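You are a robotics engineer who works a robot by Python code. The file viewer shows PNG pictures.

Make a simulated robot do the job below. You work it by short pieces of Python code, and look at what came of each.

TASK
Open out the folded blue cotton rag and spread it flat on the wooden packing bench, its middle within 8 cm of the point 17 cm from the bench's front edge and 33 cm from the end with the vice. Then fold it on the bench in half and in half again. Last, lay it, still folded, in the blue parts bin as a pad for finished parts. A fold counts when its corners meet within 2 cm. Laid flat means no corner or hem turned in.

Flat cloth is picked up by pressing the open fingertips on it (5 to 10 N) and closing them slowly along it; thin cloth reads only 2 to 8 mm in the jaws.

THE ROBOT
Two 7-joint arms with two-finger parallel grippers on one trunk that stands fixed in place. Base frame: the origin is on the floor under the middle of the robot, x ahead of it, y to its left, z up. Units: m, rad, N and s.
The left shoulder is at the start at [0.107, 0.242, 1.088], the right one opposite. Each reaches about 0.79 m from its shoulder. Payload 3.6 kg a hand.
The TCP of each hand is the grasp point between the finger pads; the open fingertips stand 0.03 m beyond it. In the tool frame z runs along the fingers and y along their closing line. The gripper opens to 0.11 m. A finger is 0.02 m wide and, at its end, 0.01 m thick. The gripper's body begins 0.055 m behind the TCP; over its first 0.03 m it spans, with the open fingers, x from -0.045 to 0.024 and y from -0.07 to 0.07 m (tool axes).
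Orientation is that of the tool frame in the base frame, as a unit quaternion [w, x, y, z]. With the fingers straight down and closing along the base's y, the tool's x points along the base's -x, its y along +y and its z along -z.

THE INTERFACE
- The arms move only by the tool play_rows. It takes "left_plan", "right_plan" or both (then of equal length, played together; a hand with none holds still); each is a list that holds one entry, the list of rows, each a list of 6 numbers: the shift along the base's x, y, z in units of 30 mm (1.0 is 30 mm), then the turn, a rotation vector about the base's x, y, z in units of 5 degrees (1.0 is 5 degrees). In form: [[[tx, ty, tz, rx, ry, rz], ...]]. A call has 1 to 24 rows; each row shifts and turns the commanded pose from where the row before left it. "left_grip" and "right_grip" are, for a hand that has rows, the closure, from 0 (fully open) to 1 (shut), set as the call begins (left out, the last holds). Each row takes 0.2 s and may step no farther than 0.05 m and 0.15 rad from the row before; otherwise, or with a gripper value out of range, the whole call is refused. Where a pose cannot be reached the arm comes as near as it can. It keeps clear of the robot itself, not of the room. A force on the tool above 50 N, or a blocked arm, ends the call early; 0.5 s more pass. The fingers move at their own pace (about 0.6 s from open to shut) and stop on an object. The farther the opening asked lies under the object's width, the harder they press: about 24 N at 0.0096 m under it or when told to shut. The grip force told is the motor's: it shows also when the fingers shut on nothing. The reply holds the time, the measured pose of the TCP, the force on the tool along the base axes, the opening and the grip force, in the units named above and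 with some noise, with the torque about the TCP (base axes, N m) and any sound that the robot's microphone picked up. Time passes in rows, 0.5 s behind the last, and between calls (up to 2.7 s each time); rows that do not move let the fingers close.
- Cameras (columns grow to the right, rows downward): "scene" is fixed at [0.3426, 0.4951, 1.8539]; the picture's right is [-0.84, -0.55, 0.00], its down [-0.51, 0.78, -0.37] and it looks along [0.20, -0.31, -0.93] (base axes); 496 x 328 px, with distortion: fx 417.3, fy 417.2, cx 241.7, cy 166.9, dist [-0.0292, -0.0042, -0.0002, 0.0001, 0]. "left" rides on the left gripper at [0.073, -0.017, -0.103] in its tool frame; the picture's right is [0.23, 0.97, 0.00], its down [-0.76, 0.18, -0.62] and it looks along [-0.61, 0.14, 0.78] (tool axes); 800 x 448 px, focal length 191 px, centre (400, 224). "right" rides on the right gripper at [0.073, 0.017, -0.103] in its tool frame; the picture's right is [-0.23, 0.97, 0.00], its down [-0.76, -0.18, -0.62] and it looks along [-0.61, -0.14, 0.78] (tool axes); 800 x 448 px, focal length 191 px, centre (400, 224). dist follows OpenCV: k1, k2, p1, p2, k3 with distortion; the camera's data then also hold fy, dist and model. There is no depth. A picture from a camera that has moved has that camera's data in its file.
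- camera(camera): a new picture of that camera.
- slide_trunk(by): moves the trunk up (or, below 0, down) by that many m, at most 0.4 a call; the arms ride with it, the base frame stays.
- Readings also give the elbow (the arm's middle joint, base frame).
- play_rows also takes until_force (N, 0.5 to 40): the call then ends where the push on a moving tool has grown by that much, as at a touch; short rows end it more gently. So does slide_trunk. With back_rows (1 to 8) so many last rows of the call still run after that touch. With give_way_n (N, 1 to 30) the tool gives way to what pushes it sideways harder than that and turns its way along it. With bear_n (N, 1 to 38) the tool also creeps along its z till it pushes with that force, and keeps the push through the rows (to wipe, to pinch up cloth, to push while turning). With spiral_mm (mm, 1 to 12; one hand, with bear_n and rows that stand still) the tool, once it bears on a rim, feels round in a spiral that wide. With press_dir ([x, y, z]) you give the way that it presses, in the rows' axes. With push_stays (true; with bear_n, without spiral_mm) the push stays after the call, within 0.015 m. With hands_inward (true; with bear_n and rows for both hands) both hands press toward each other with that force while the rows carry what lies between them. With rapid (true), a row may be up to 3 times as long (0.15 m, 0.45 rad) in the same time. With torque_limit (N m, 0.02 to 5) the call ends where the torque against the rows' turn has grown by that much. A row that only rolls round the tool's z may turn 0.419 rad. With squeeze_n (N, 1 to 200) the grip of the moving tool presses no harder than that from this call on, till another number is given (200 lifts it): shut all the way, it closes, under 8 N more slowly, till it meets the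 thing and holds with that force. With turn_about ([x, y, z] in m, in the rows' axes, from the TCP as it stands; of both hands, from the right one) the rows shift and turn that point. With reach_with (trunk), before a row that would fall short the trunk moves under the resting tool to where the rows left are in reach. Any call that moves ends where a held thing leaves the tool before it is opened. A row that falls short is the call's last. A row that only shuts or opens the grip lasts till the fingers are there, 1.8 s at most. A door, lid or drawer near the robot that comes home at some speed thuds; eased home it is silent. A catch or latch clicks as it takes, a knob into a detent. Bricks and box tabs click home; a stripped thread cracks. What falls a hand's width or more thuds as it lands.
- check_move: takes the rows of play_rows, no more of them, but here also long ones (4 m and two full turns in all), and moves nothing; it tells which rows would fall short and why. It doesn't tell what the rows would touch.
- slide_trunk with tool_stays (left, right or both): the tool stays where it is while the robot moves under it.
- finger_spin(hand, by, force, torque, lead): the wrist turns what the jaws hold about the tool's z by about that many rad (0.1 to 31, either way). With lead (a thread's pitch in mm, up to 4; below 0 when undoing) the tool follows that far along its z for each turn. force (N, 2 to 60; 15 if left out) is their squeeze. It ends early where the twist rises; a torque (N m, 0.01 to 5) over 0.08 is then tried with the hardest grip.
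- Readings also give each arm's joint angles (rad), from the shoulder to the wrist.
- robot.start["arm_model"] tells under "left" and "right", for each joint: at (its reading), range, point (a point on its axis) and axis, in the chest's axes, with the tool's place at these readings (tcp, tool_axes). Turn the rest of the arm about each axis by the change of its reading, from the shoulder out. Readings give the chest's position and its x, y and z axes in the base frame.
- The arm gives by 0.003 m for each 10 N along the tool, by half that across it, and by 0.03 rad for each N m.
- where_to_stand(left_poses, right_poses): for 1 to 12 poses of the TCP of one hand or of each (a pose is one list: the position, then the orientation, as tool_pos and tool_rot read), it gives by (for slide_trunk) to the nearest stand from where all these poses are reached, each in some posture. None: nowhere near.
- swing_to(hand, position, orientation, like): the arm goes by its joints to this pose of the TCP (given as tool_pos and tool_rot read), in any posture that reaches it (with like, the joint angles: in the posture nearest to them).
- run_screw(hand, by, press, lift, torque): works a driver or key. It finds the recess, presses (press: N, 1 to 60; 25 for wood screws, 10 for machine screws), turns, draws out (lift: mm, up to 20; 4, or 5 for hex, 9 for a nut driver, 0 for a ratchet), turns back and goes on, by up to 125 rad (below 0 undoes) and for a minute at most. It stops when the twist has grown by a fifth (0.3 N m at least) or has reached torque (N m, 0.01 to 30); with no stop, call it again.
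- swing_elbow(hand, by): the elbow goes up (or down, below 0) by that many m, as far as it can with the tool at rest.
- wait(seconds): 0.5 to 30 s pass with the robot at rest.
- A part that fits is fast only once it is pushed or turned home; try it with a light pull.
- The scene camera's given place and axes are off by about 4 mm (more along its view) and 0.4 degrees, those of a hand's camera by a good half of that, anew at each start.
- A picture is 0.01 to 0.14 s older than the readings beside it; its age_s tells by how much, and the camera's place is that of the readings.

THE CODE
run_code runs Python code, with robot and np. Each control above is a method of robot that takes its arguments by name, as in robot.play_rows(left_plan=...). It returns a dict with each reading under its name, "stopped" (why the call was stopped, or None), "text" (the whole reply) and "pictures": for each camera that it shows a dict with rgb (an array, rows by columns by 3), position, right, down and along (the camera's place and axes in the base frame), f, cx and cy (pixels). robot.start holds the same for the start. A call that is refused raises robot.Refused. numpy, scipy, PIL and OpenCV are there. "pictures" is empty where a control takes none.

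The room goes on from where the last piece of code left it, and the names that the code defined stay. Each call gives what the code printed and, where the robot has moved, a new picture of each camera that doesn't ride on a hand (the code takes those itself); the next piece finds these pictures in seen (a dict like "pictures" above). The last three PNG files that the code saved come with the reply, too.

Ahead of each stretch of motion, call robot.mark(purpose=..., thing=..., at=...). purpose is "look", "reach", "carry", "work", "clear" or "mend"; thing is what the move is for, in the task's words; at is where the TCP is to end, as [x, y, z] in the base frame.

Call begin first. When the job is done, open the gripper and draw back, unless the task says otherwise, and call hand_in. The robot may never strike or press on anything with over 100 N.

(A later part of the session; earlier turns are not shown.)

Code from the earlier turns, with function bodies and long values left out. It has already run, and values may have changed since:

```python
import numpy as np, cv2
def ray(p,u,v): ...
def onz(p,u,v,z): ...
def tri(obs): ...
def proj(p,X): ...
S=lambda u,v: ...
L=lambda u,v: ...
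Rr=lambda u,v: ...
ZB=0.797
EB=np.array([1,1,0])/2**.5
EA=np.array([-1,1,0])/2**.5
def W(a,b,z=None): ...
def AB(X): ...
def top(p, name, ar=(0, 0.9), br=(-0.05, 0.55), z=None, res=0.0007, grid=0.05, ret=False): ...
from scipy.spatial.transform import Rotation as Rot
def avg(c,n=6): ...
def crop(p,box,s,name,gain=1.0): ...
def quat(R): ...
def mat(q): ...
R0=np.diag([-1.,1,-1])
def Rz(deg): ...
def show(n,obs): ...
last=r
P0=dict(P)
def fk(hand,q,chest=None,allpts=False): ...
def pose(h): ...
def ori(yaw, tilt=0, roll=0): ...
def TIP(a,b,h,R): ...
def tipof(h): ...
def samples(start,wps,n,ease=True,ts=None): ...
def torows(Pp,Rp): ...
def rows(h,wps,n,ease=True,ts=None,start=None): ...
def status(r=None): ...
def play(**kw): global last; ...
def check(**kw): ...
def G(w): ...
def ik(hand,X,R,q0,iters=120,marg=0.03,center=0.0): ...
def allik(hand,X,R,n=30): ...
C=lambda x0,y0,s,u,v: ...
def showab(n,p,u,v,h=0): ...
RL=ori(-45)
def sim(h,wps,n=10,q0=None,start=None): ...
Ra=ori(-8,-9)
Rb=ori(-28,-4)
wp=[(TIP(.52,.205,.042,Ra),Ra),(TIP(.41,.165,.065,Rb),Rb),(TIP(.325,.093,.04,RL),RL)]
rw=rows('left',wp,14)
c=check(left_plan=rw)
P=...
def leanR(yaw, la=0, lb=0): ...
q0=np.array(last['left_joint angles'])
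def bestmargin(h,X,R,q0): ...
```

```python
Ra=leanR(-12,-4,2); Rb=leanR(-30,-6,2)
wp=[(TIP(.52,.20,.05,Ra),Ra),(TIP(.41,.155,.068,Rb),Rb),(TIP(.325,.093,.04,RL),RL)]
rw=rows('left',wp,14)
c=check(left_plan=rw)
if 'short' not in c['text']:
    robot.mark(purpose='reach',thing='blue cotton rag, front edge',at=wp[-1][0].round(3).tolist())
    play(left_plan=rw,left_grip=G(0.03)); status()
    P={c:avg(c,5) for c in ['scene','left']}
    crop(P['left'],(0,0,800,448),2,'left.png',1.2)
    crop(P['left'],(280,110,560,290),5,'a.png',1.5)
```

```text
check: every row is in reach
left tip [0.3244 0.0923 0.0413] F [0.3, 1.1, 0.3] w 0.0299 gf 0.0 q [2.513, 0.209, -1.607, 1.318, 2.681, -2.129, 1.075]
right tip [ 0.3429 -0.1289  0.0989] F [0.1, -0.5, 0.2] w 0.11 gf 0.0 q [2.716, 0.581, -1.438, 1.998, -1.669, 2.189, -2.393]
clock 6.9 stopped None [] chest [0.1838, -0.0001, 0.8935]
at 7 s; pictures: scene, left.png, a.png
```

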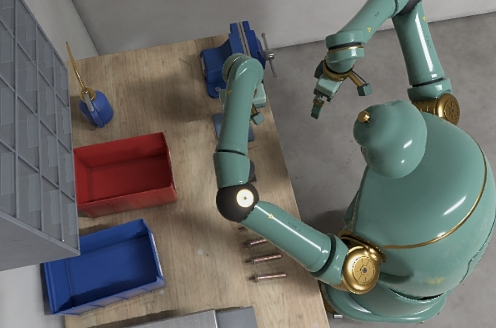

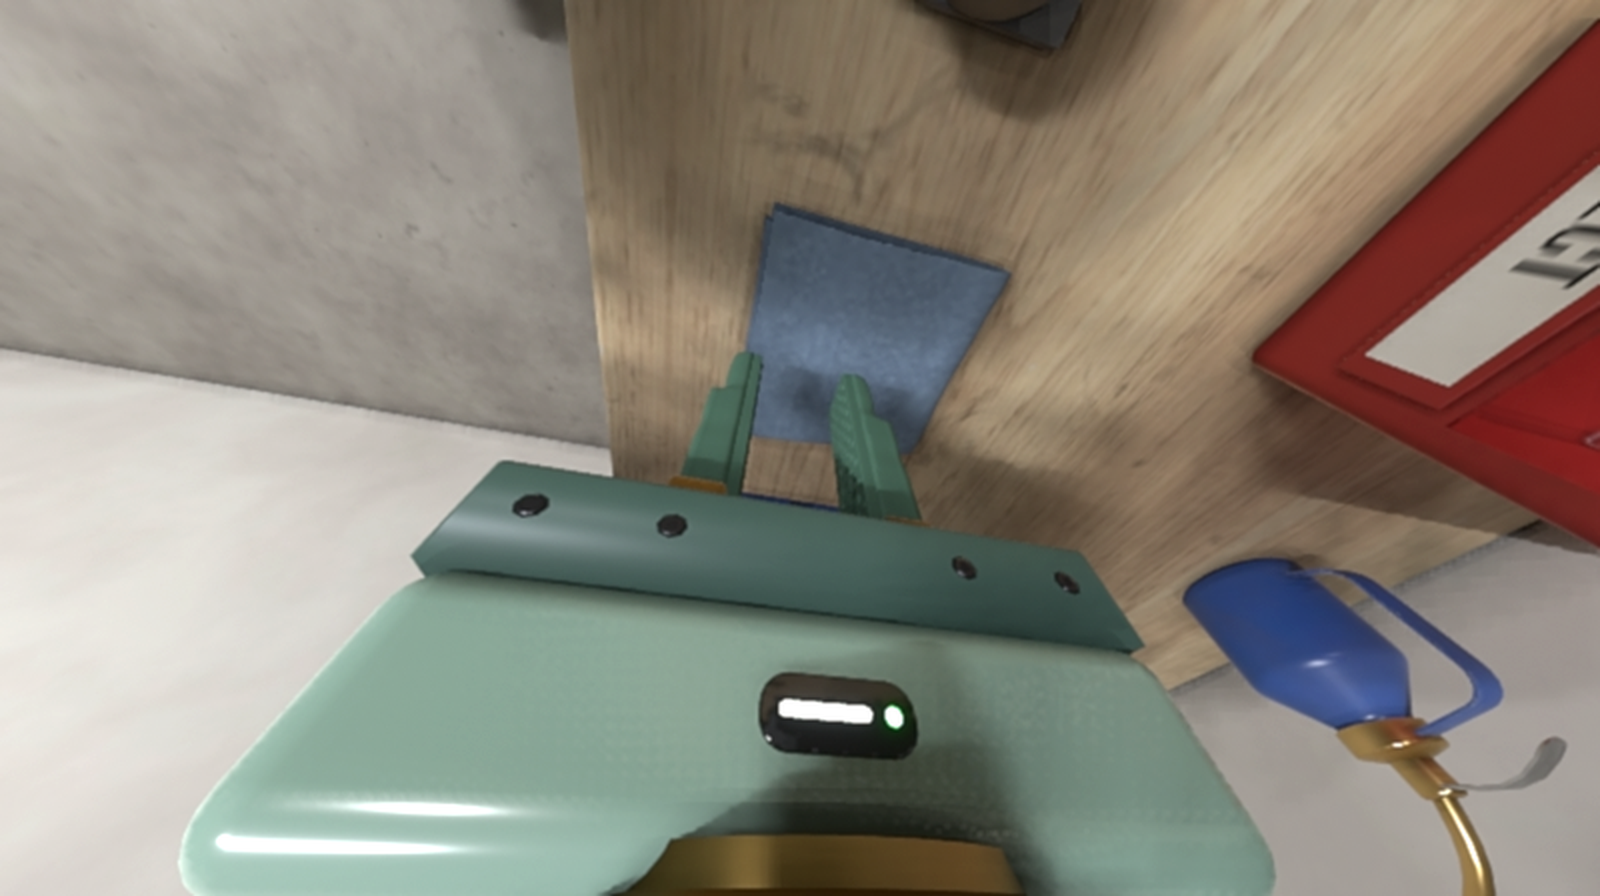

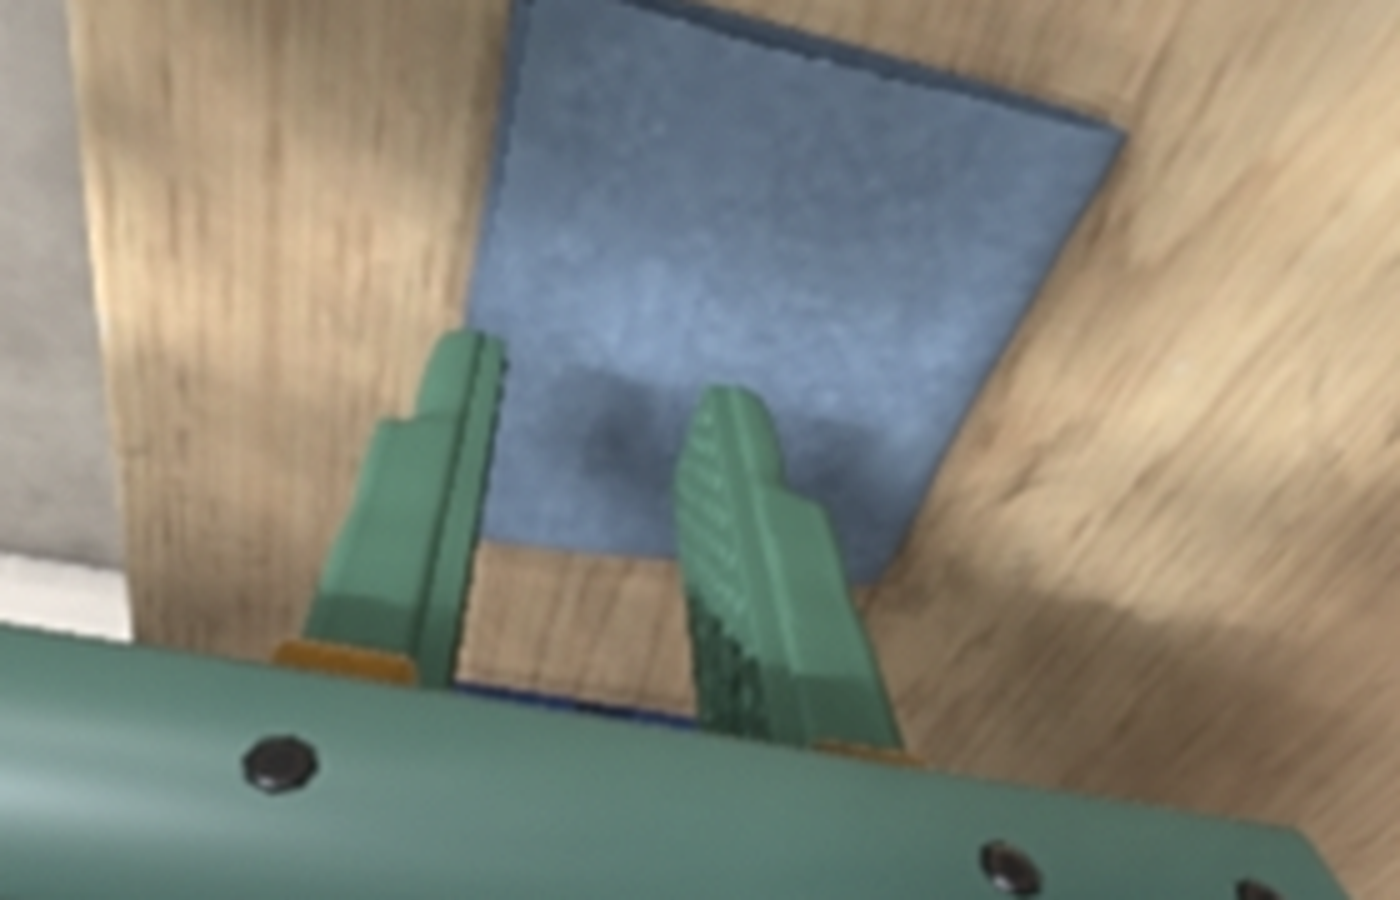

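```python
P1=dict(P)
top(P['left'],'t.png',ar=(.20,.48),br=(-0.02,.24),z=ZB+.008,res=0.00025,grid=0.02)
crop(P['left'],(370,90,520,160),9,'a.png',1.8)
```

```text
at 7 s; pictures: t.png, a.png
```

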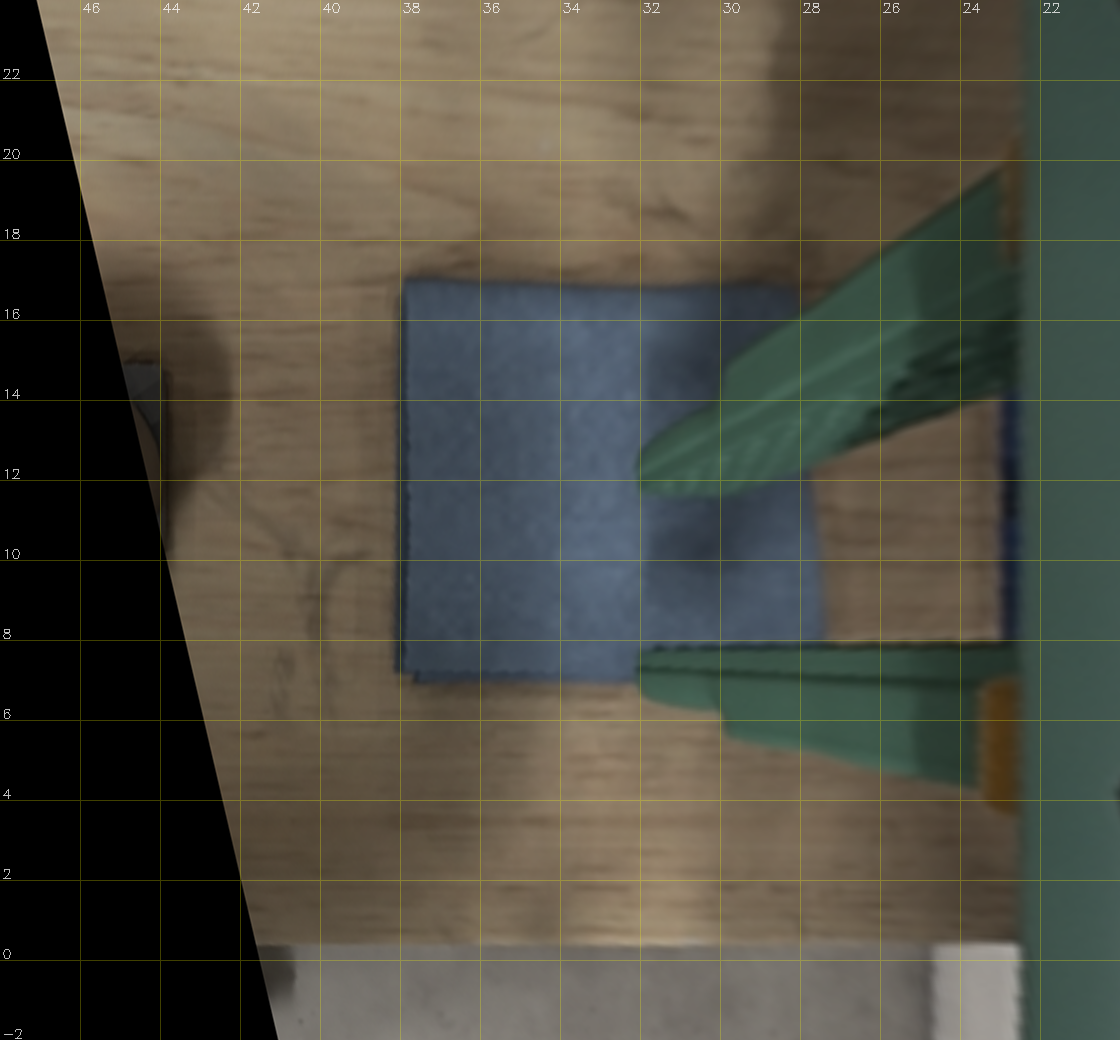

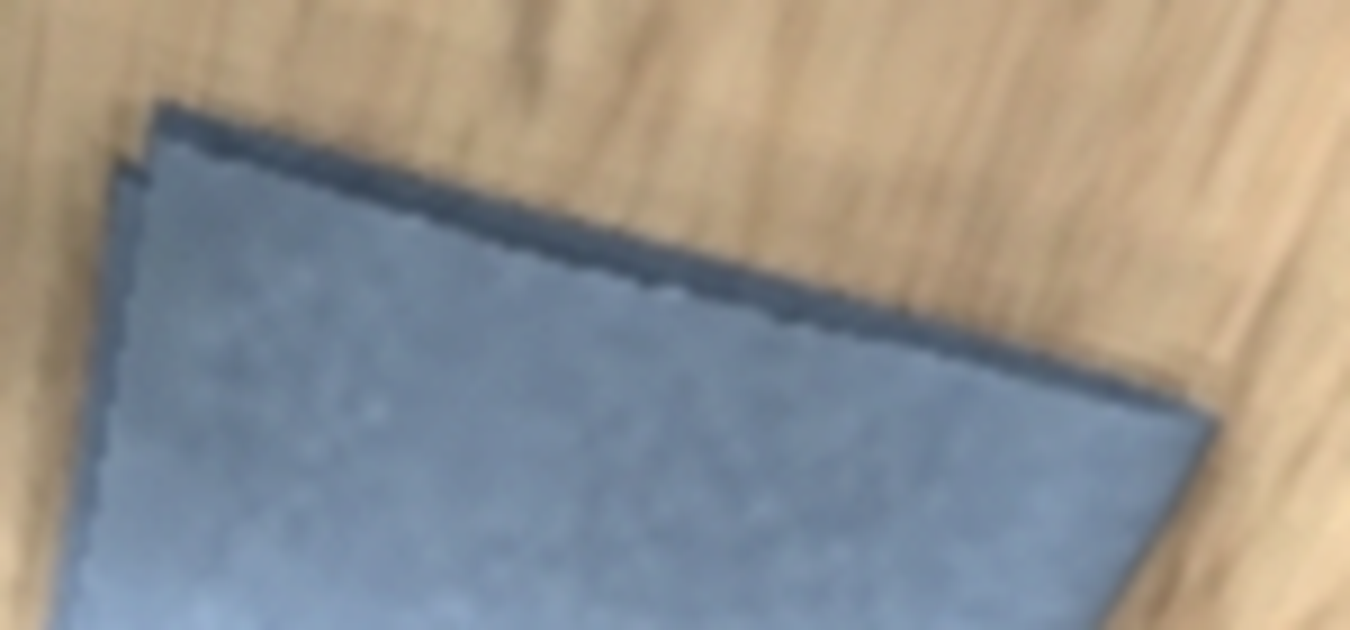

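```python
def line(h,X,R,n,ease=False): return rows(h,[(X,R)],n,ease)
tg=TIP(.32,.095,-.002,RL)
robot.mark(purpose='reach',thing='blue cotton rag, top layers at the front edge',at=TIP(.32,.095,.006,RL).round(3).tolist())
rw=rows('left',[(TIP(.32,.095,.02,RL),RL),(tg,RL)],10,ease=False)
play(left_plan=rw,until_force=3); status()
p=avg('left',4); crop(p,(300,90,540,270),5,'a.png',1.6)
```

```text
left tip [0.3199 0.0961 0.0074] F [0.2, 0.3, 1.1] w 0.0294 gf 0.0 q [2.443, 0.215, -1.607, 1.349, 2.585, -2.07, 1.056]
right tip [ 0.3429 -0.1288  0.0989] F [0.4, 1.1, -0.7] w 0.11 gf 0.0 q [2.716, 0.581, -1.438, 1.998, -1.669, 2.189, -2.393]
clock 9.4 stopped stopped in row 10 (left hand): the force on the tool changed by as much as was asked; the commanded pose now lies on the row's line, as far along as the tool got [] chest [0.1838, 0.0, 0.8935]
at 9 s; pictures: scene, a.png
```

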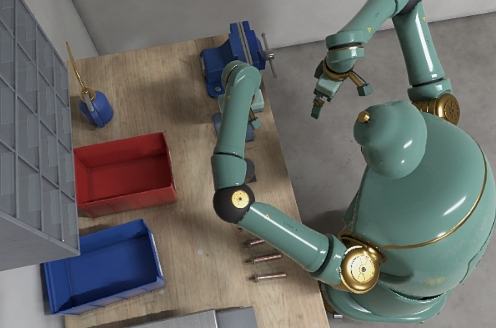

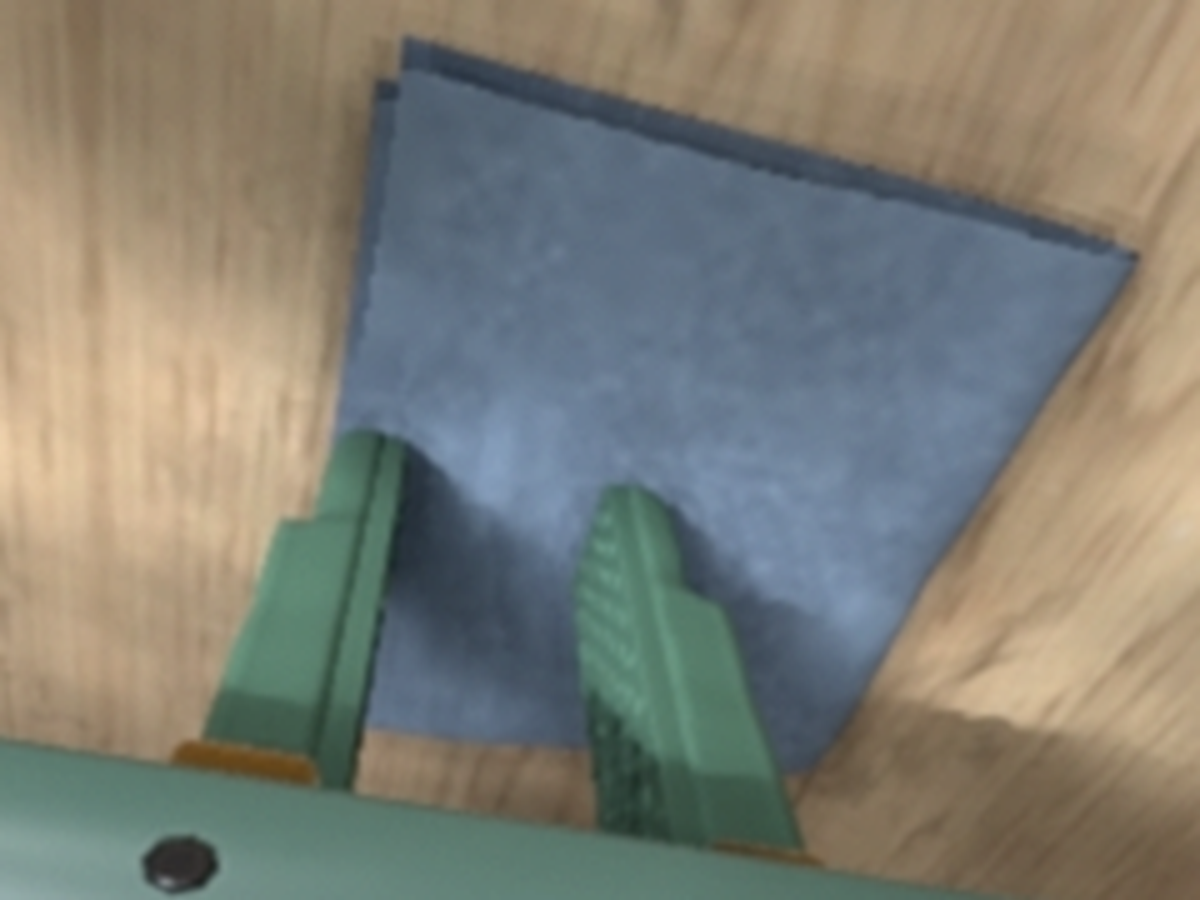

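```python
Z=lambda n:[[0,0,0,0,0,0]]*n
robot.mark(purpose='work',thing='blue cotton rag: pinch up the top layers',at=pose('left')[0].round(3).tolist())
play(left_plan=Z(4),bear_n=5,push_stays=True); status()
play(left_plan=Z(8),bear_n=5,left_grip=1.0,squeeze_n=7); status()
p=avg('left',4); crop(p,(300,90,540,270),5,'a.png',1.6)
```

```text
left tip [0.3196 0.0959 0.0069] F [-0.6, 1.4, 4.5] w 0.0296 gf 0.0 q [2.44, 0.215, -1.607, 1.347, 2.583, -2.068, 1.054]
right tip [ 0.3432 -0.1289  0.099 ] F [0.0, 0.3, 0.9] w 0.11 gf 0.0 q [2.714, 0.581, -1.438, 1.998, -1.669, 2.189, -2.393]
clock 10.3 stopped None [] chest [0.1835, 0.0001, 0.8936]
left tip [0.3194 0.0962 0.0086] F [-0.9, 0.5, 3.1] w 0.0023 gf 7.6 q [2.44, 0.216, -1.606, 1.349, 2.578, -2.063, 1.054]
right tip [ 0.3432 -0.129   0.099 ] F [-0.4, -0.4, 0.5] w 0.11 gf 0.1 q [2.716, 0.581, -1.438, 1.998, -1.669, 2.189, -2.393]
clock 13.8 stopped None [] chest [0.1835, 0.0, 0.8936]
at 14 s; pictures: scene, a.png
```

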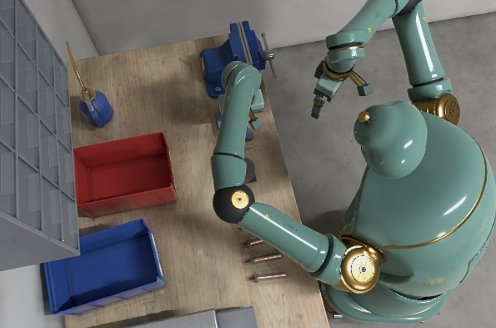

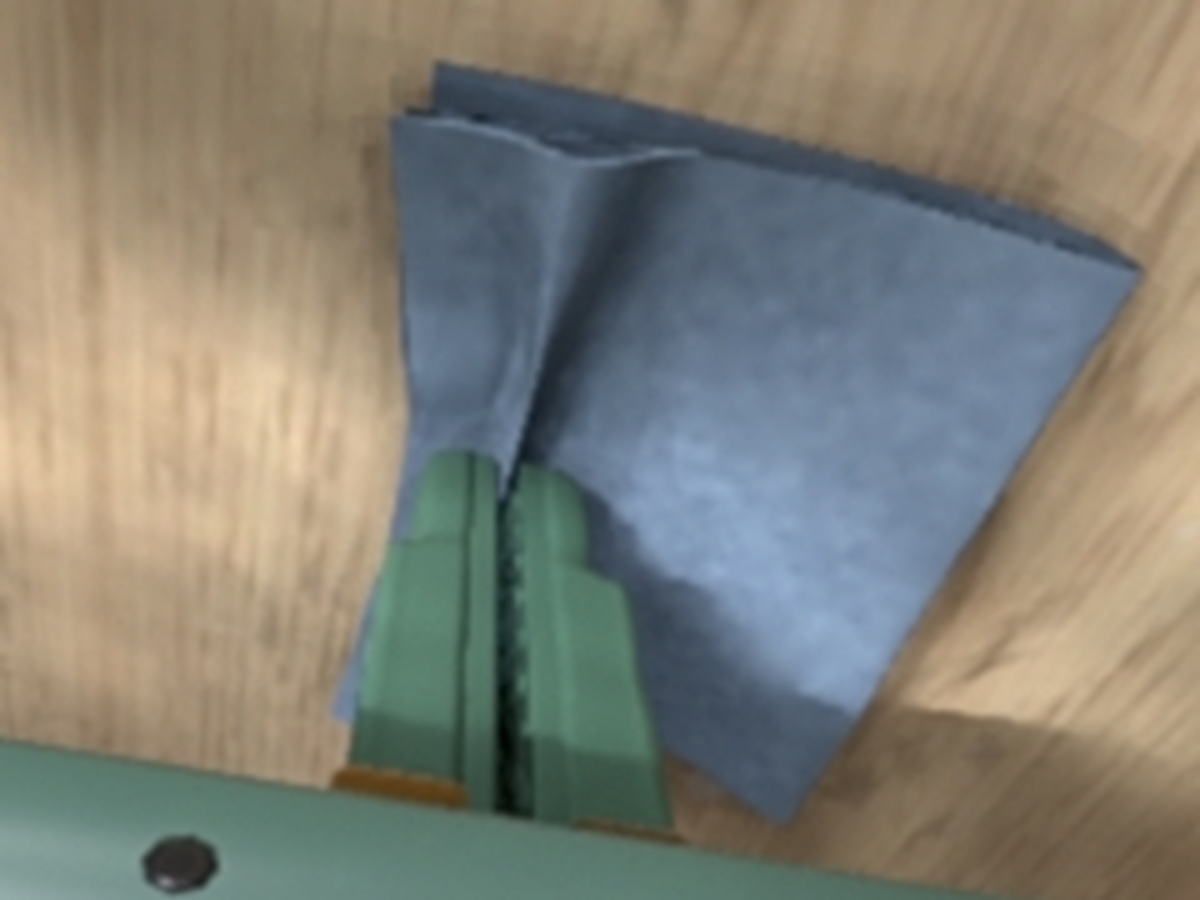

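```python
crop(p,(360,90,540,200),8,'b.png',1.8)
robot.mark(purpose='work',thing='blue cotton rag: open the outer fold',at=TIP(.32,.108,.042,RL).round(3).tolist())
rw=rows('left',[(TIP(.32,.099,.025,RL),RL),(TIP(.32,.108,.042,RL),RL)],6)
play(left_plan=rw,left_grip=1.0,squeeze_n=15); status()
p=avg('left',5); crop(p,(300,70,560,270),5,'a.png',1.7)
```

```text
left tip [0.3198 0.1075 0.04  ] F [0.3, -0.8, 0.4] w 0.002 gf 13.8 q [2.501, 0.199, -1.614, 1.255, 2.677, -2.149, 1.031]
right tip [ 0.3429 -0.1288  0.0989] F [0.7, -0.3, 1.4] w 0.11 gf 0.1 q [2.716, 0.581, -1.438, 1.998, -1.669, 2.189, -2.393]
clock 15.5 stopped None [] chest [0.1839, 0.0, 0.8935]
at 16 s; pictures: scene, b.png, a.png
```

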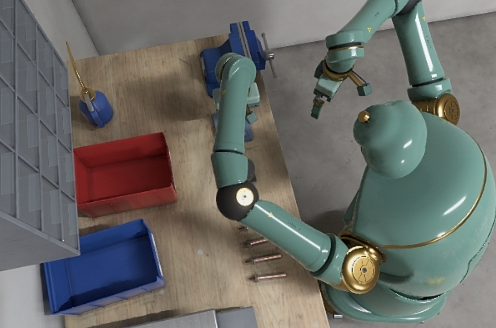

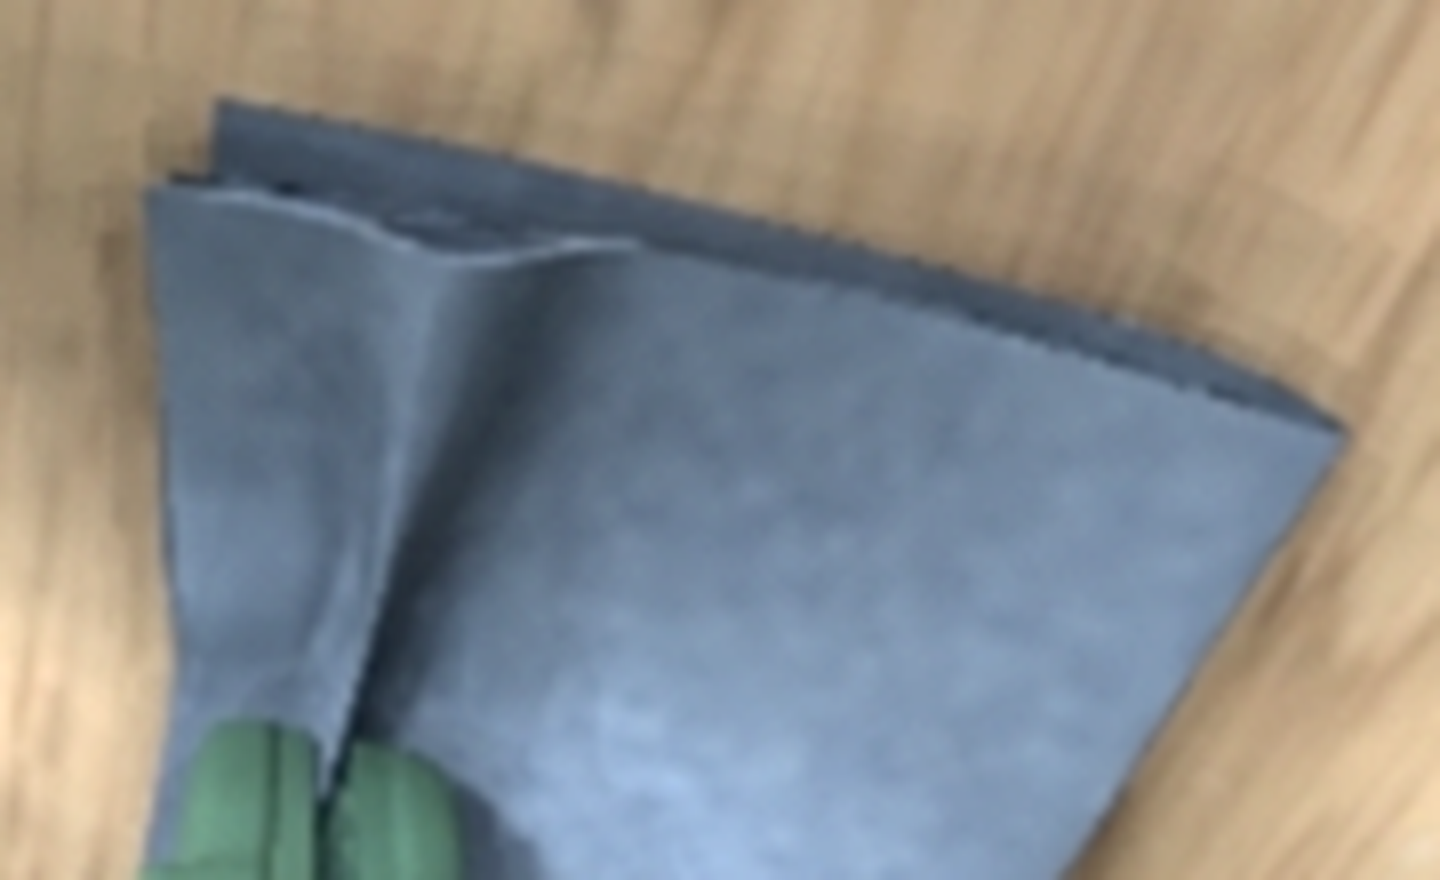

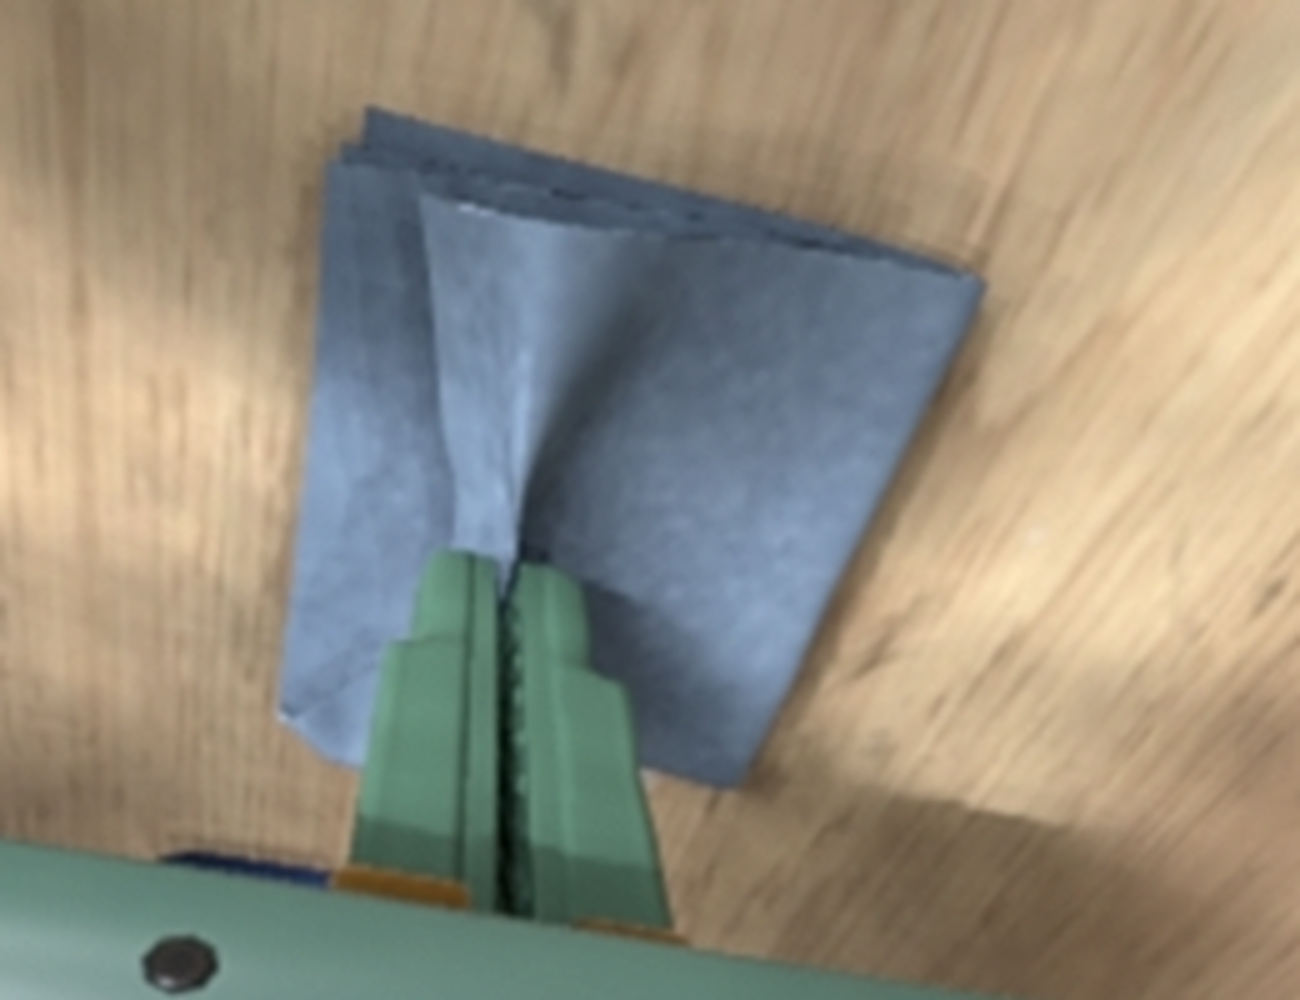

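```python
wp=[]
for ang,rad,la,lb in [(60,.064,-3,0),(90,.066,-6,-2),(125,.066,-7,-5),(155,.069,-8,-8)]:
    R=leanR(-45,la,lb); wp.append((TIP(.322,.168-rad*np.cos(np.radians(ang)),.007+rad*np.sin(np.radians(ang)),R),R))
R=leanR(-45,-8,-10); wp.append((TIP(.324,.248,.02,R),R))
rw=rows('left',wp,13)
c=check(left_plan=rw)
if 'short' not in c['text']:
    robot.mark(purpose='work',thing='blue cotton rag: open the outer fold',at=wp[-1][0].round(3).tolist())
    play(left_plan=rw); status()
    p=avg('left',5); crop(p,(150,30,560,290),3,'a.png',1.7)
    top(p,'t.png',ar=(.20,.48),br=(0.02,.32),z=ZB+.008,res=0.0003,grid=0.02)
```

```text
check: every row is in reach
left tip [0.324  0.2497 0.0183] F [0.2, 0.4, 0.5] w 0.002 gf 13.9 q [2.32, 0.323, -1.457, 0.859, 2.569, -2.168, 0.578]
right tip [ 0.3429 -0.1288  0.0989] F [0.2, 0.0, -0.2] w 0.11 gf 0.1 q [2.716, 0.581, -1.438, 1.998, -1.669, 2.189, -2.393]
clock 18.7 stopped None [] chest [0.1838, 0.0, 0.8935]
at 19 s; pictures: scene, a.png, t.png
```

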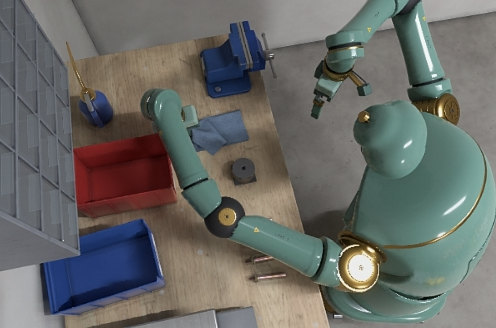

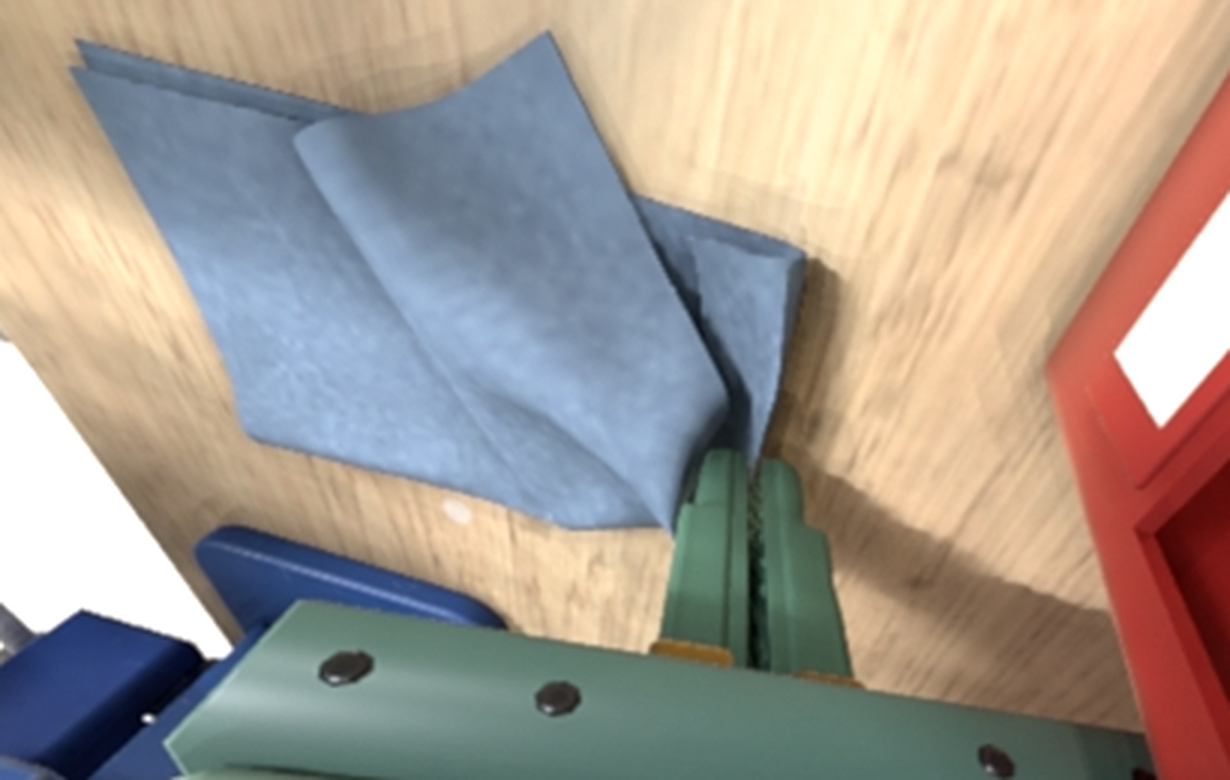

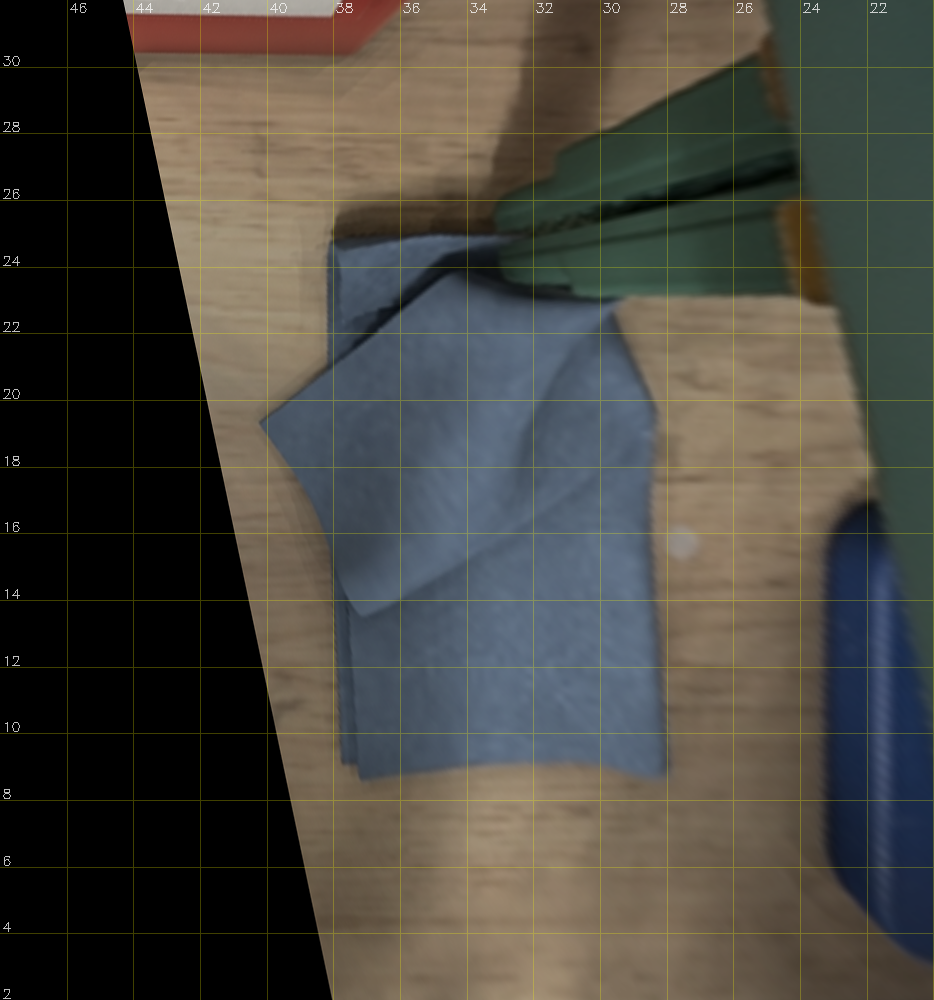

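```python
Rh=leanR(-107,-4,0)
Rm=leanR(-55,-8,-4)
wp=[(TIP(.330,.243,.042,Rm),Rm),(TIP(.378,.19,.045,Rh),Rh)]
rw=Z(2)+rows('left',wp,12)
c=check(left_plan=rw)
if 'short' not in c['text']:
    robot.mark(purpose='reach',thing='blue cotton rag, far free corner',at=wp[-1][0].round(3).tolist())
    play(left_plan=rw,left_grip=G(0.025)); status()
    p=avg('left',5); crop(p,(200,30,600,290),3,'a.png',1.7)
    top(p,'t.png',ar=(.20,.48),br=(0.02,.32),z=ZB+.008,res=0.0003,grid=0.02)
```

```text
check: every row is in reach
left tip [0.3789 0.188  0.0459] F [-1.0, 0.5, 0.1] w 0.025 gf 0.1 q [2.32, 0.473, -1.316, 1.421, 2.618, -2.398, 0.026]
right tip [ 0.3429 -0.1288  0.0988] F [0.3, -0.4, 0.0] w 0.11 gf 0.1 q [2.714, 0.581, -1.438, 1.998, -1.669, 2.189, -2.393]
clock 22.3 stopped None [] chest [0.1839, 0.0, 0.8935]
at 22 s; pictures: scene, a.png, t.png
```

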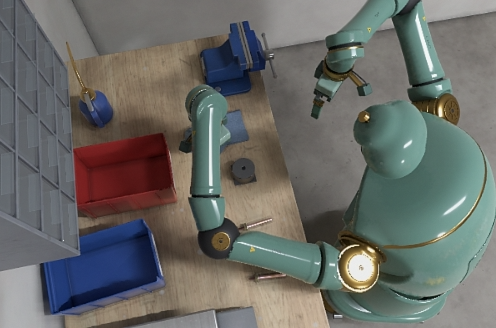

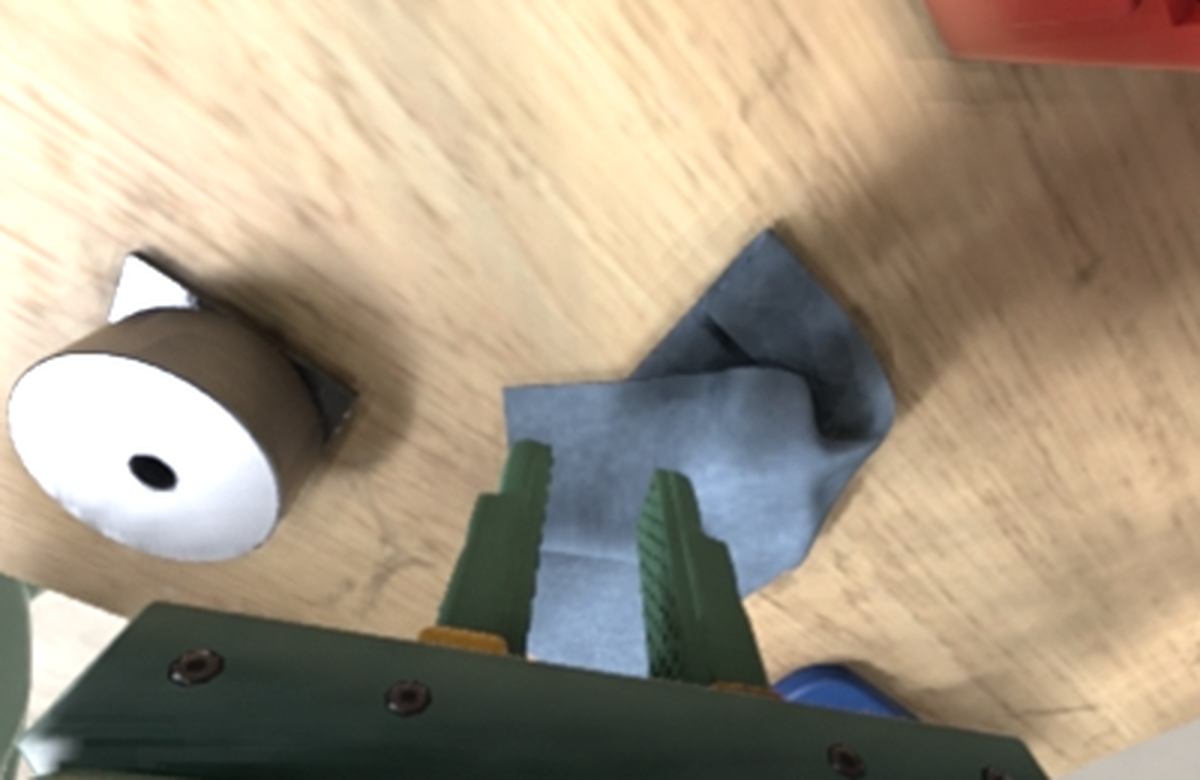

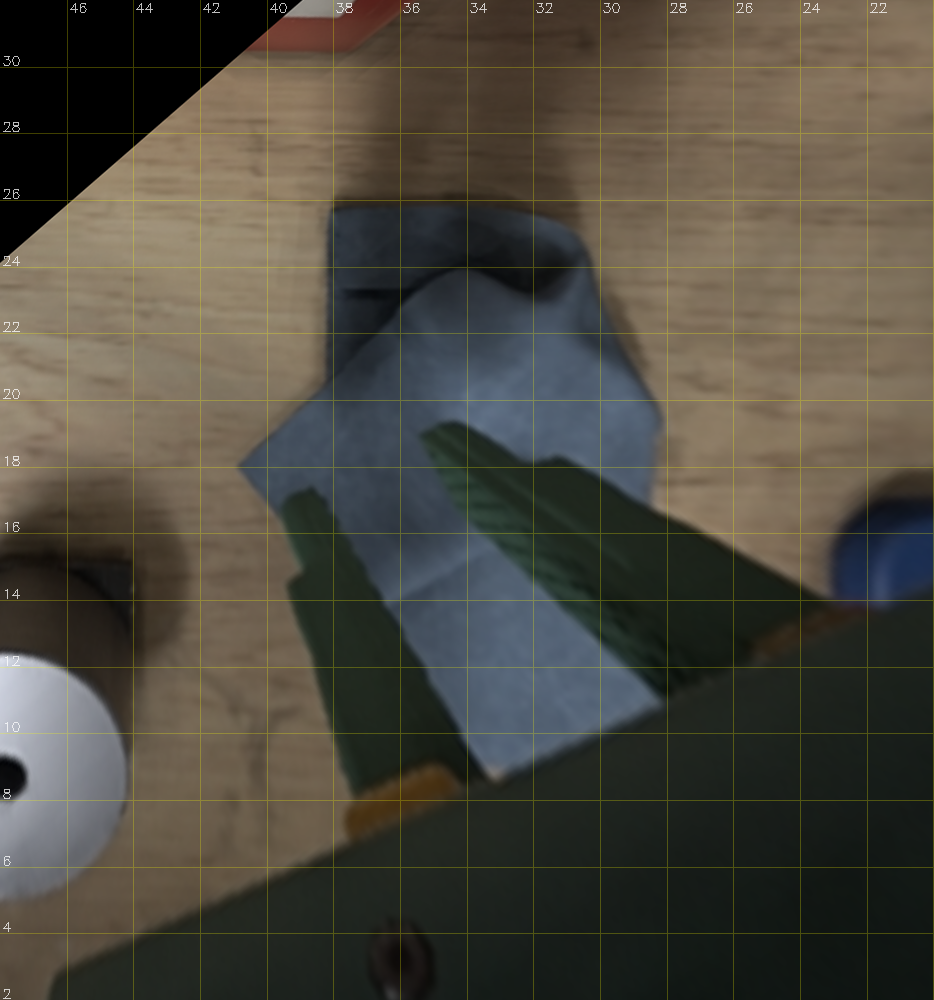

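```python
Rp=leanR(-94,-2.2,2)
robot.mark(purpose='reach',thing='blue cotton rag, far free corner',at=TIP(.3825,.185,.004,Rp).round(3).tolist())
rw=rows('left',[(TIP(.3825,.185,.018,Rp),Rp),(TIP(.3825,.185,-.004,Rp),Rp)],10,ease=False,ts=[.5,1])
play(left_plan=rw,until_force=3); status()
p=avg('left',4); crop(p,(300,90,540,270),5,'a.png',1.6)
```

```text
left tip [0.3809 0.1848 0.0058] F [0.3, -0.7, 0.9] w 0.025 gf 0.0 q [2.29, 0.494, -1.395, 1.503, 2.512, -2.286, 0.227]
right tip [ 0.3429 -0.1288  0.0988] F [-0.1, -1.1, -0.2] w 0.11 gf 0.1 q [2.716, 0.581, -1.438, 1.998, -1.669, 2.189, -2.393]
clock 24.8 stopped stopped in row 9 (left hand): the force on the tool changed by as much as was asked; the commanded pose now lies on the row's line, as far along as the tool got [] chest [0.1838, 0.0, 0.8935]
at 25 s; pictures: scene, a.png
```

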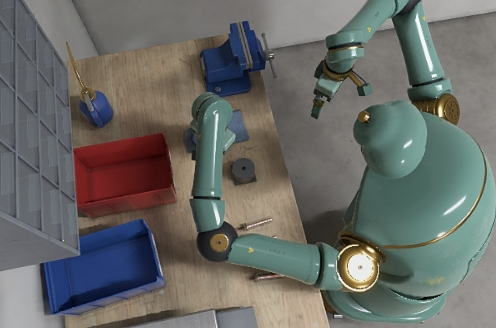

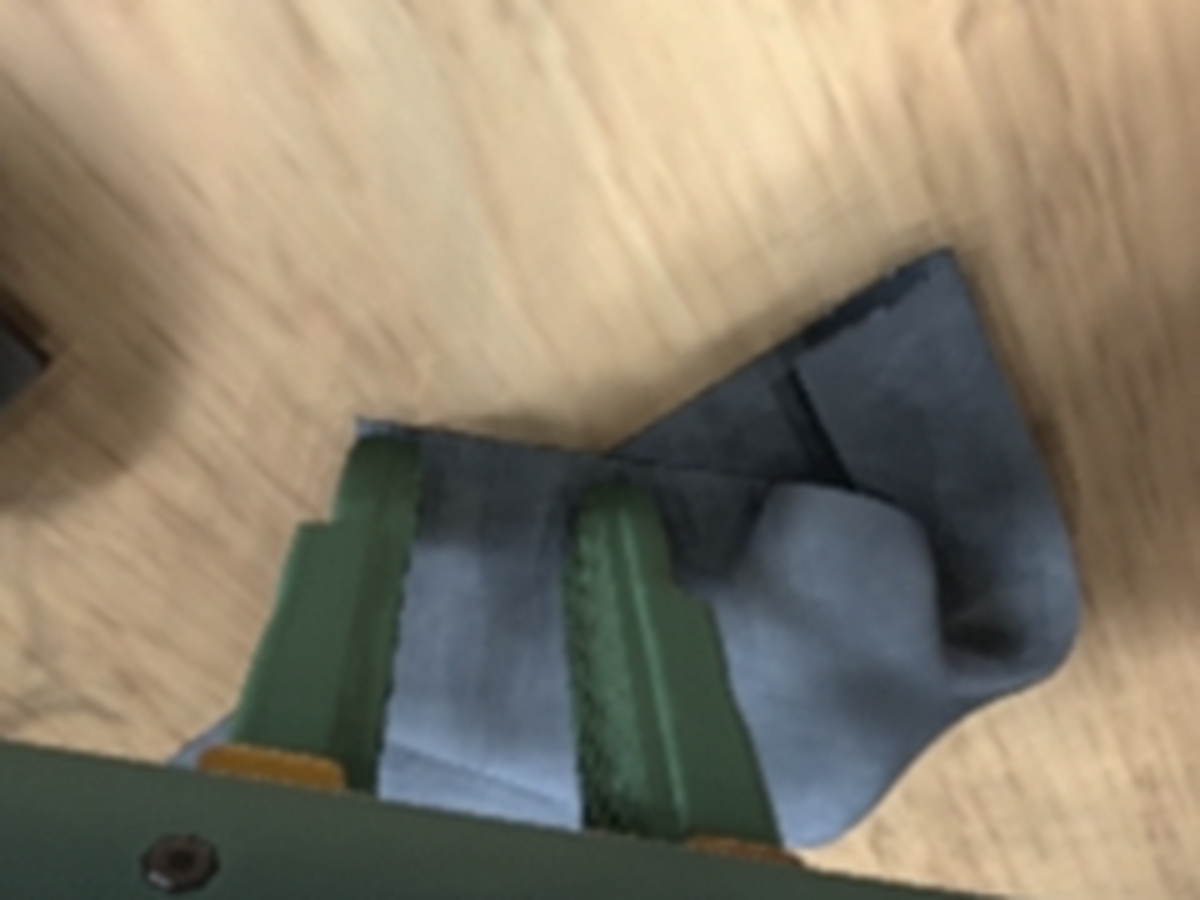

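```python
robot.mark(purpose='work',thing='blue cotton rag: pinch the far corner',at=pose('left')[0].round(3).tolist())
play(left_plan=Z(3),bear_n=5,push_stays=True); status()
play(left_plan=Z(5),bear_n=5,left_grip=1.0,squeeze_n=7); status()
p=avg('left',4); crop(p,(300,90,540,270),5,'a.png',1.6)
```

```text
left tip [0.3807 0.1847 0.0054] F [0.4, 0.5, 6.1] w 0.0251 gf 0.3 q [2.286, 0.492, -1.395, 1.501, 2.51, -2.285, 0.223]
right tip [ 0.3432 -0.1291  0.099 ] F [0.8, 0.2, -0.7] w 0.11 gf 0.0 q [2.714, 0.581, -1.438, 2.0, -1.669, 2.189, -2.393]
clock 25.6 stopped None [] chest [0.1833, 0.0, 0.8937]
left tip [0.3808 0.1838 0.0049] F [-0.5, -1.3, 5.5] w 0.003 gf 9.6 q [2.29, 0.496, -1.396, 1.506, 2.506, -2.279, 0.229]
right tip [ 0.343  -0.129   0.0989] F [0.7, -0.9, 0.0] w 0.11 gf 0.2 q [2.714, 0.581, -1.438, 1.998, -1.669, 2.189, -2.393]
clock 28.3 stopped None [] chest [0.1836, -0.0001, 0.8936]
at 28 s; pictures: scene, a.png
```

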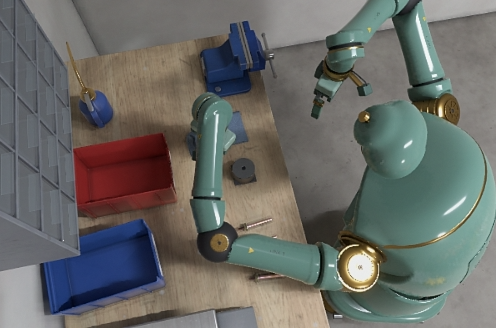

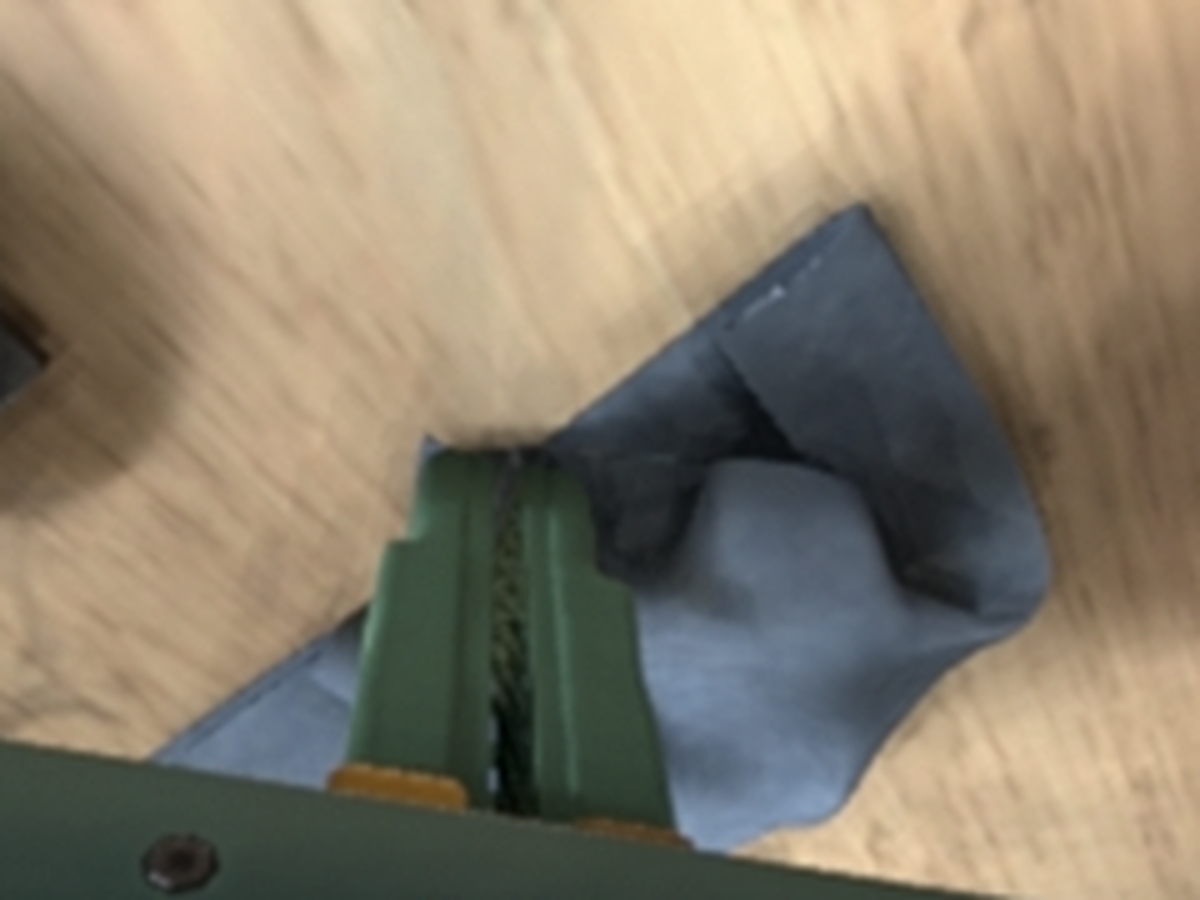

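```python
Rq=leanR(-105,-4,3)
robot.mark(purpose='work',thing='blue cotton rag: lift the far corner',at=TIP(.372,.205,.035,Rq).round(3).tolist())
rw=rows('left',[(TIP(.379,.188,.02,Rp),Rp),(TIP(.372,.205,.035,Rq),Rq)],6)
play(left_plan=rw,left_grip=1.0,squeeze_n=15); status()
p=avg('left',4); crop(p,(280,70,560,280),5,'a.png',1.6)
pr=avg('right',3); crop(pr,(400,100,800,400),3,'b.png',1.4)
```

```text
left tip [0.3708 0.2077 0.0325] F [0.7, -0.6, 0.2] w 0.0028 gf 14.6 q [2.3, 0.466, -1.332, 1.398, 2.515, -2.37, 0.01]
right tip [ 0.3429 -0.1287  0.0989] F [-0.2, 0.3, -1.0] w 0.11 gf 0.1 q [2.716, 0.581, -1.436, 1.998, -1.669, 2.189, -2.393]
clock 29.8 stopped None [] chest [0.1839, 0.0001, 0.8935]
at 30 s; pictures: scene, a.png, b.png
```

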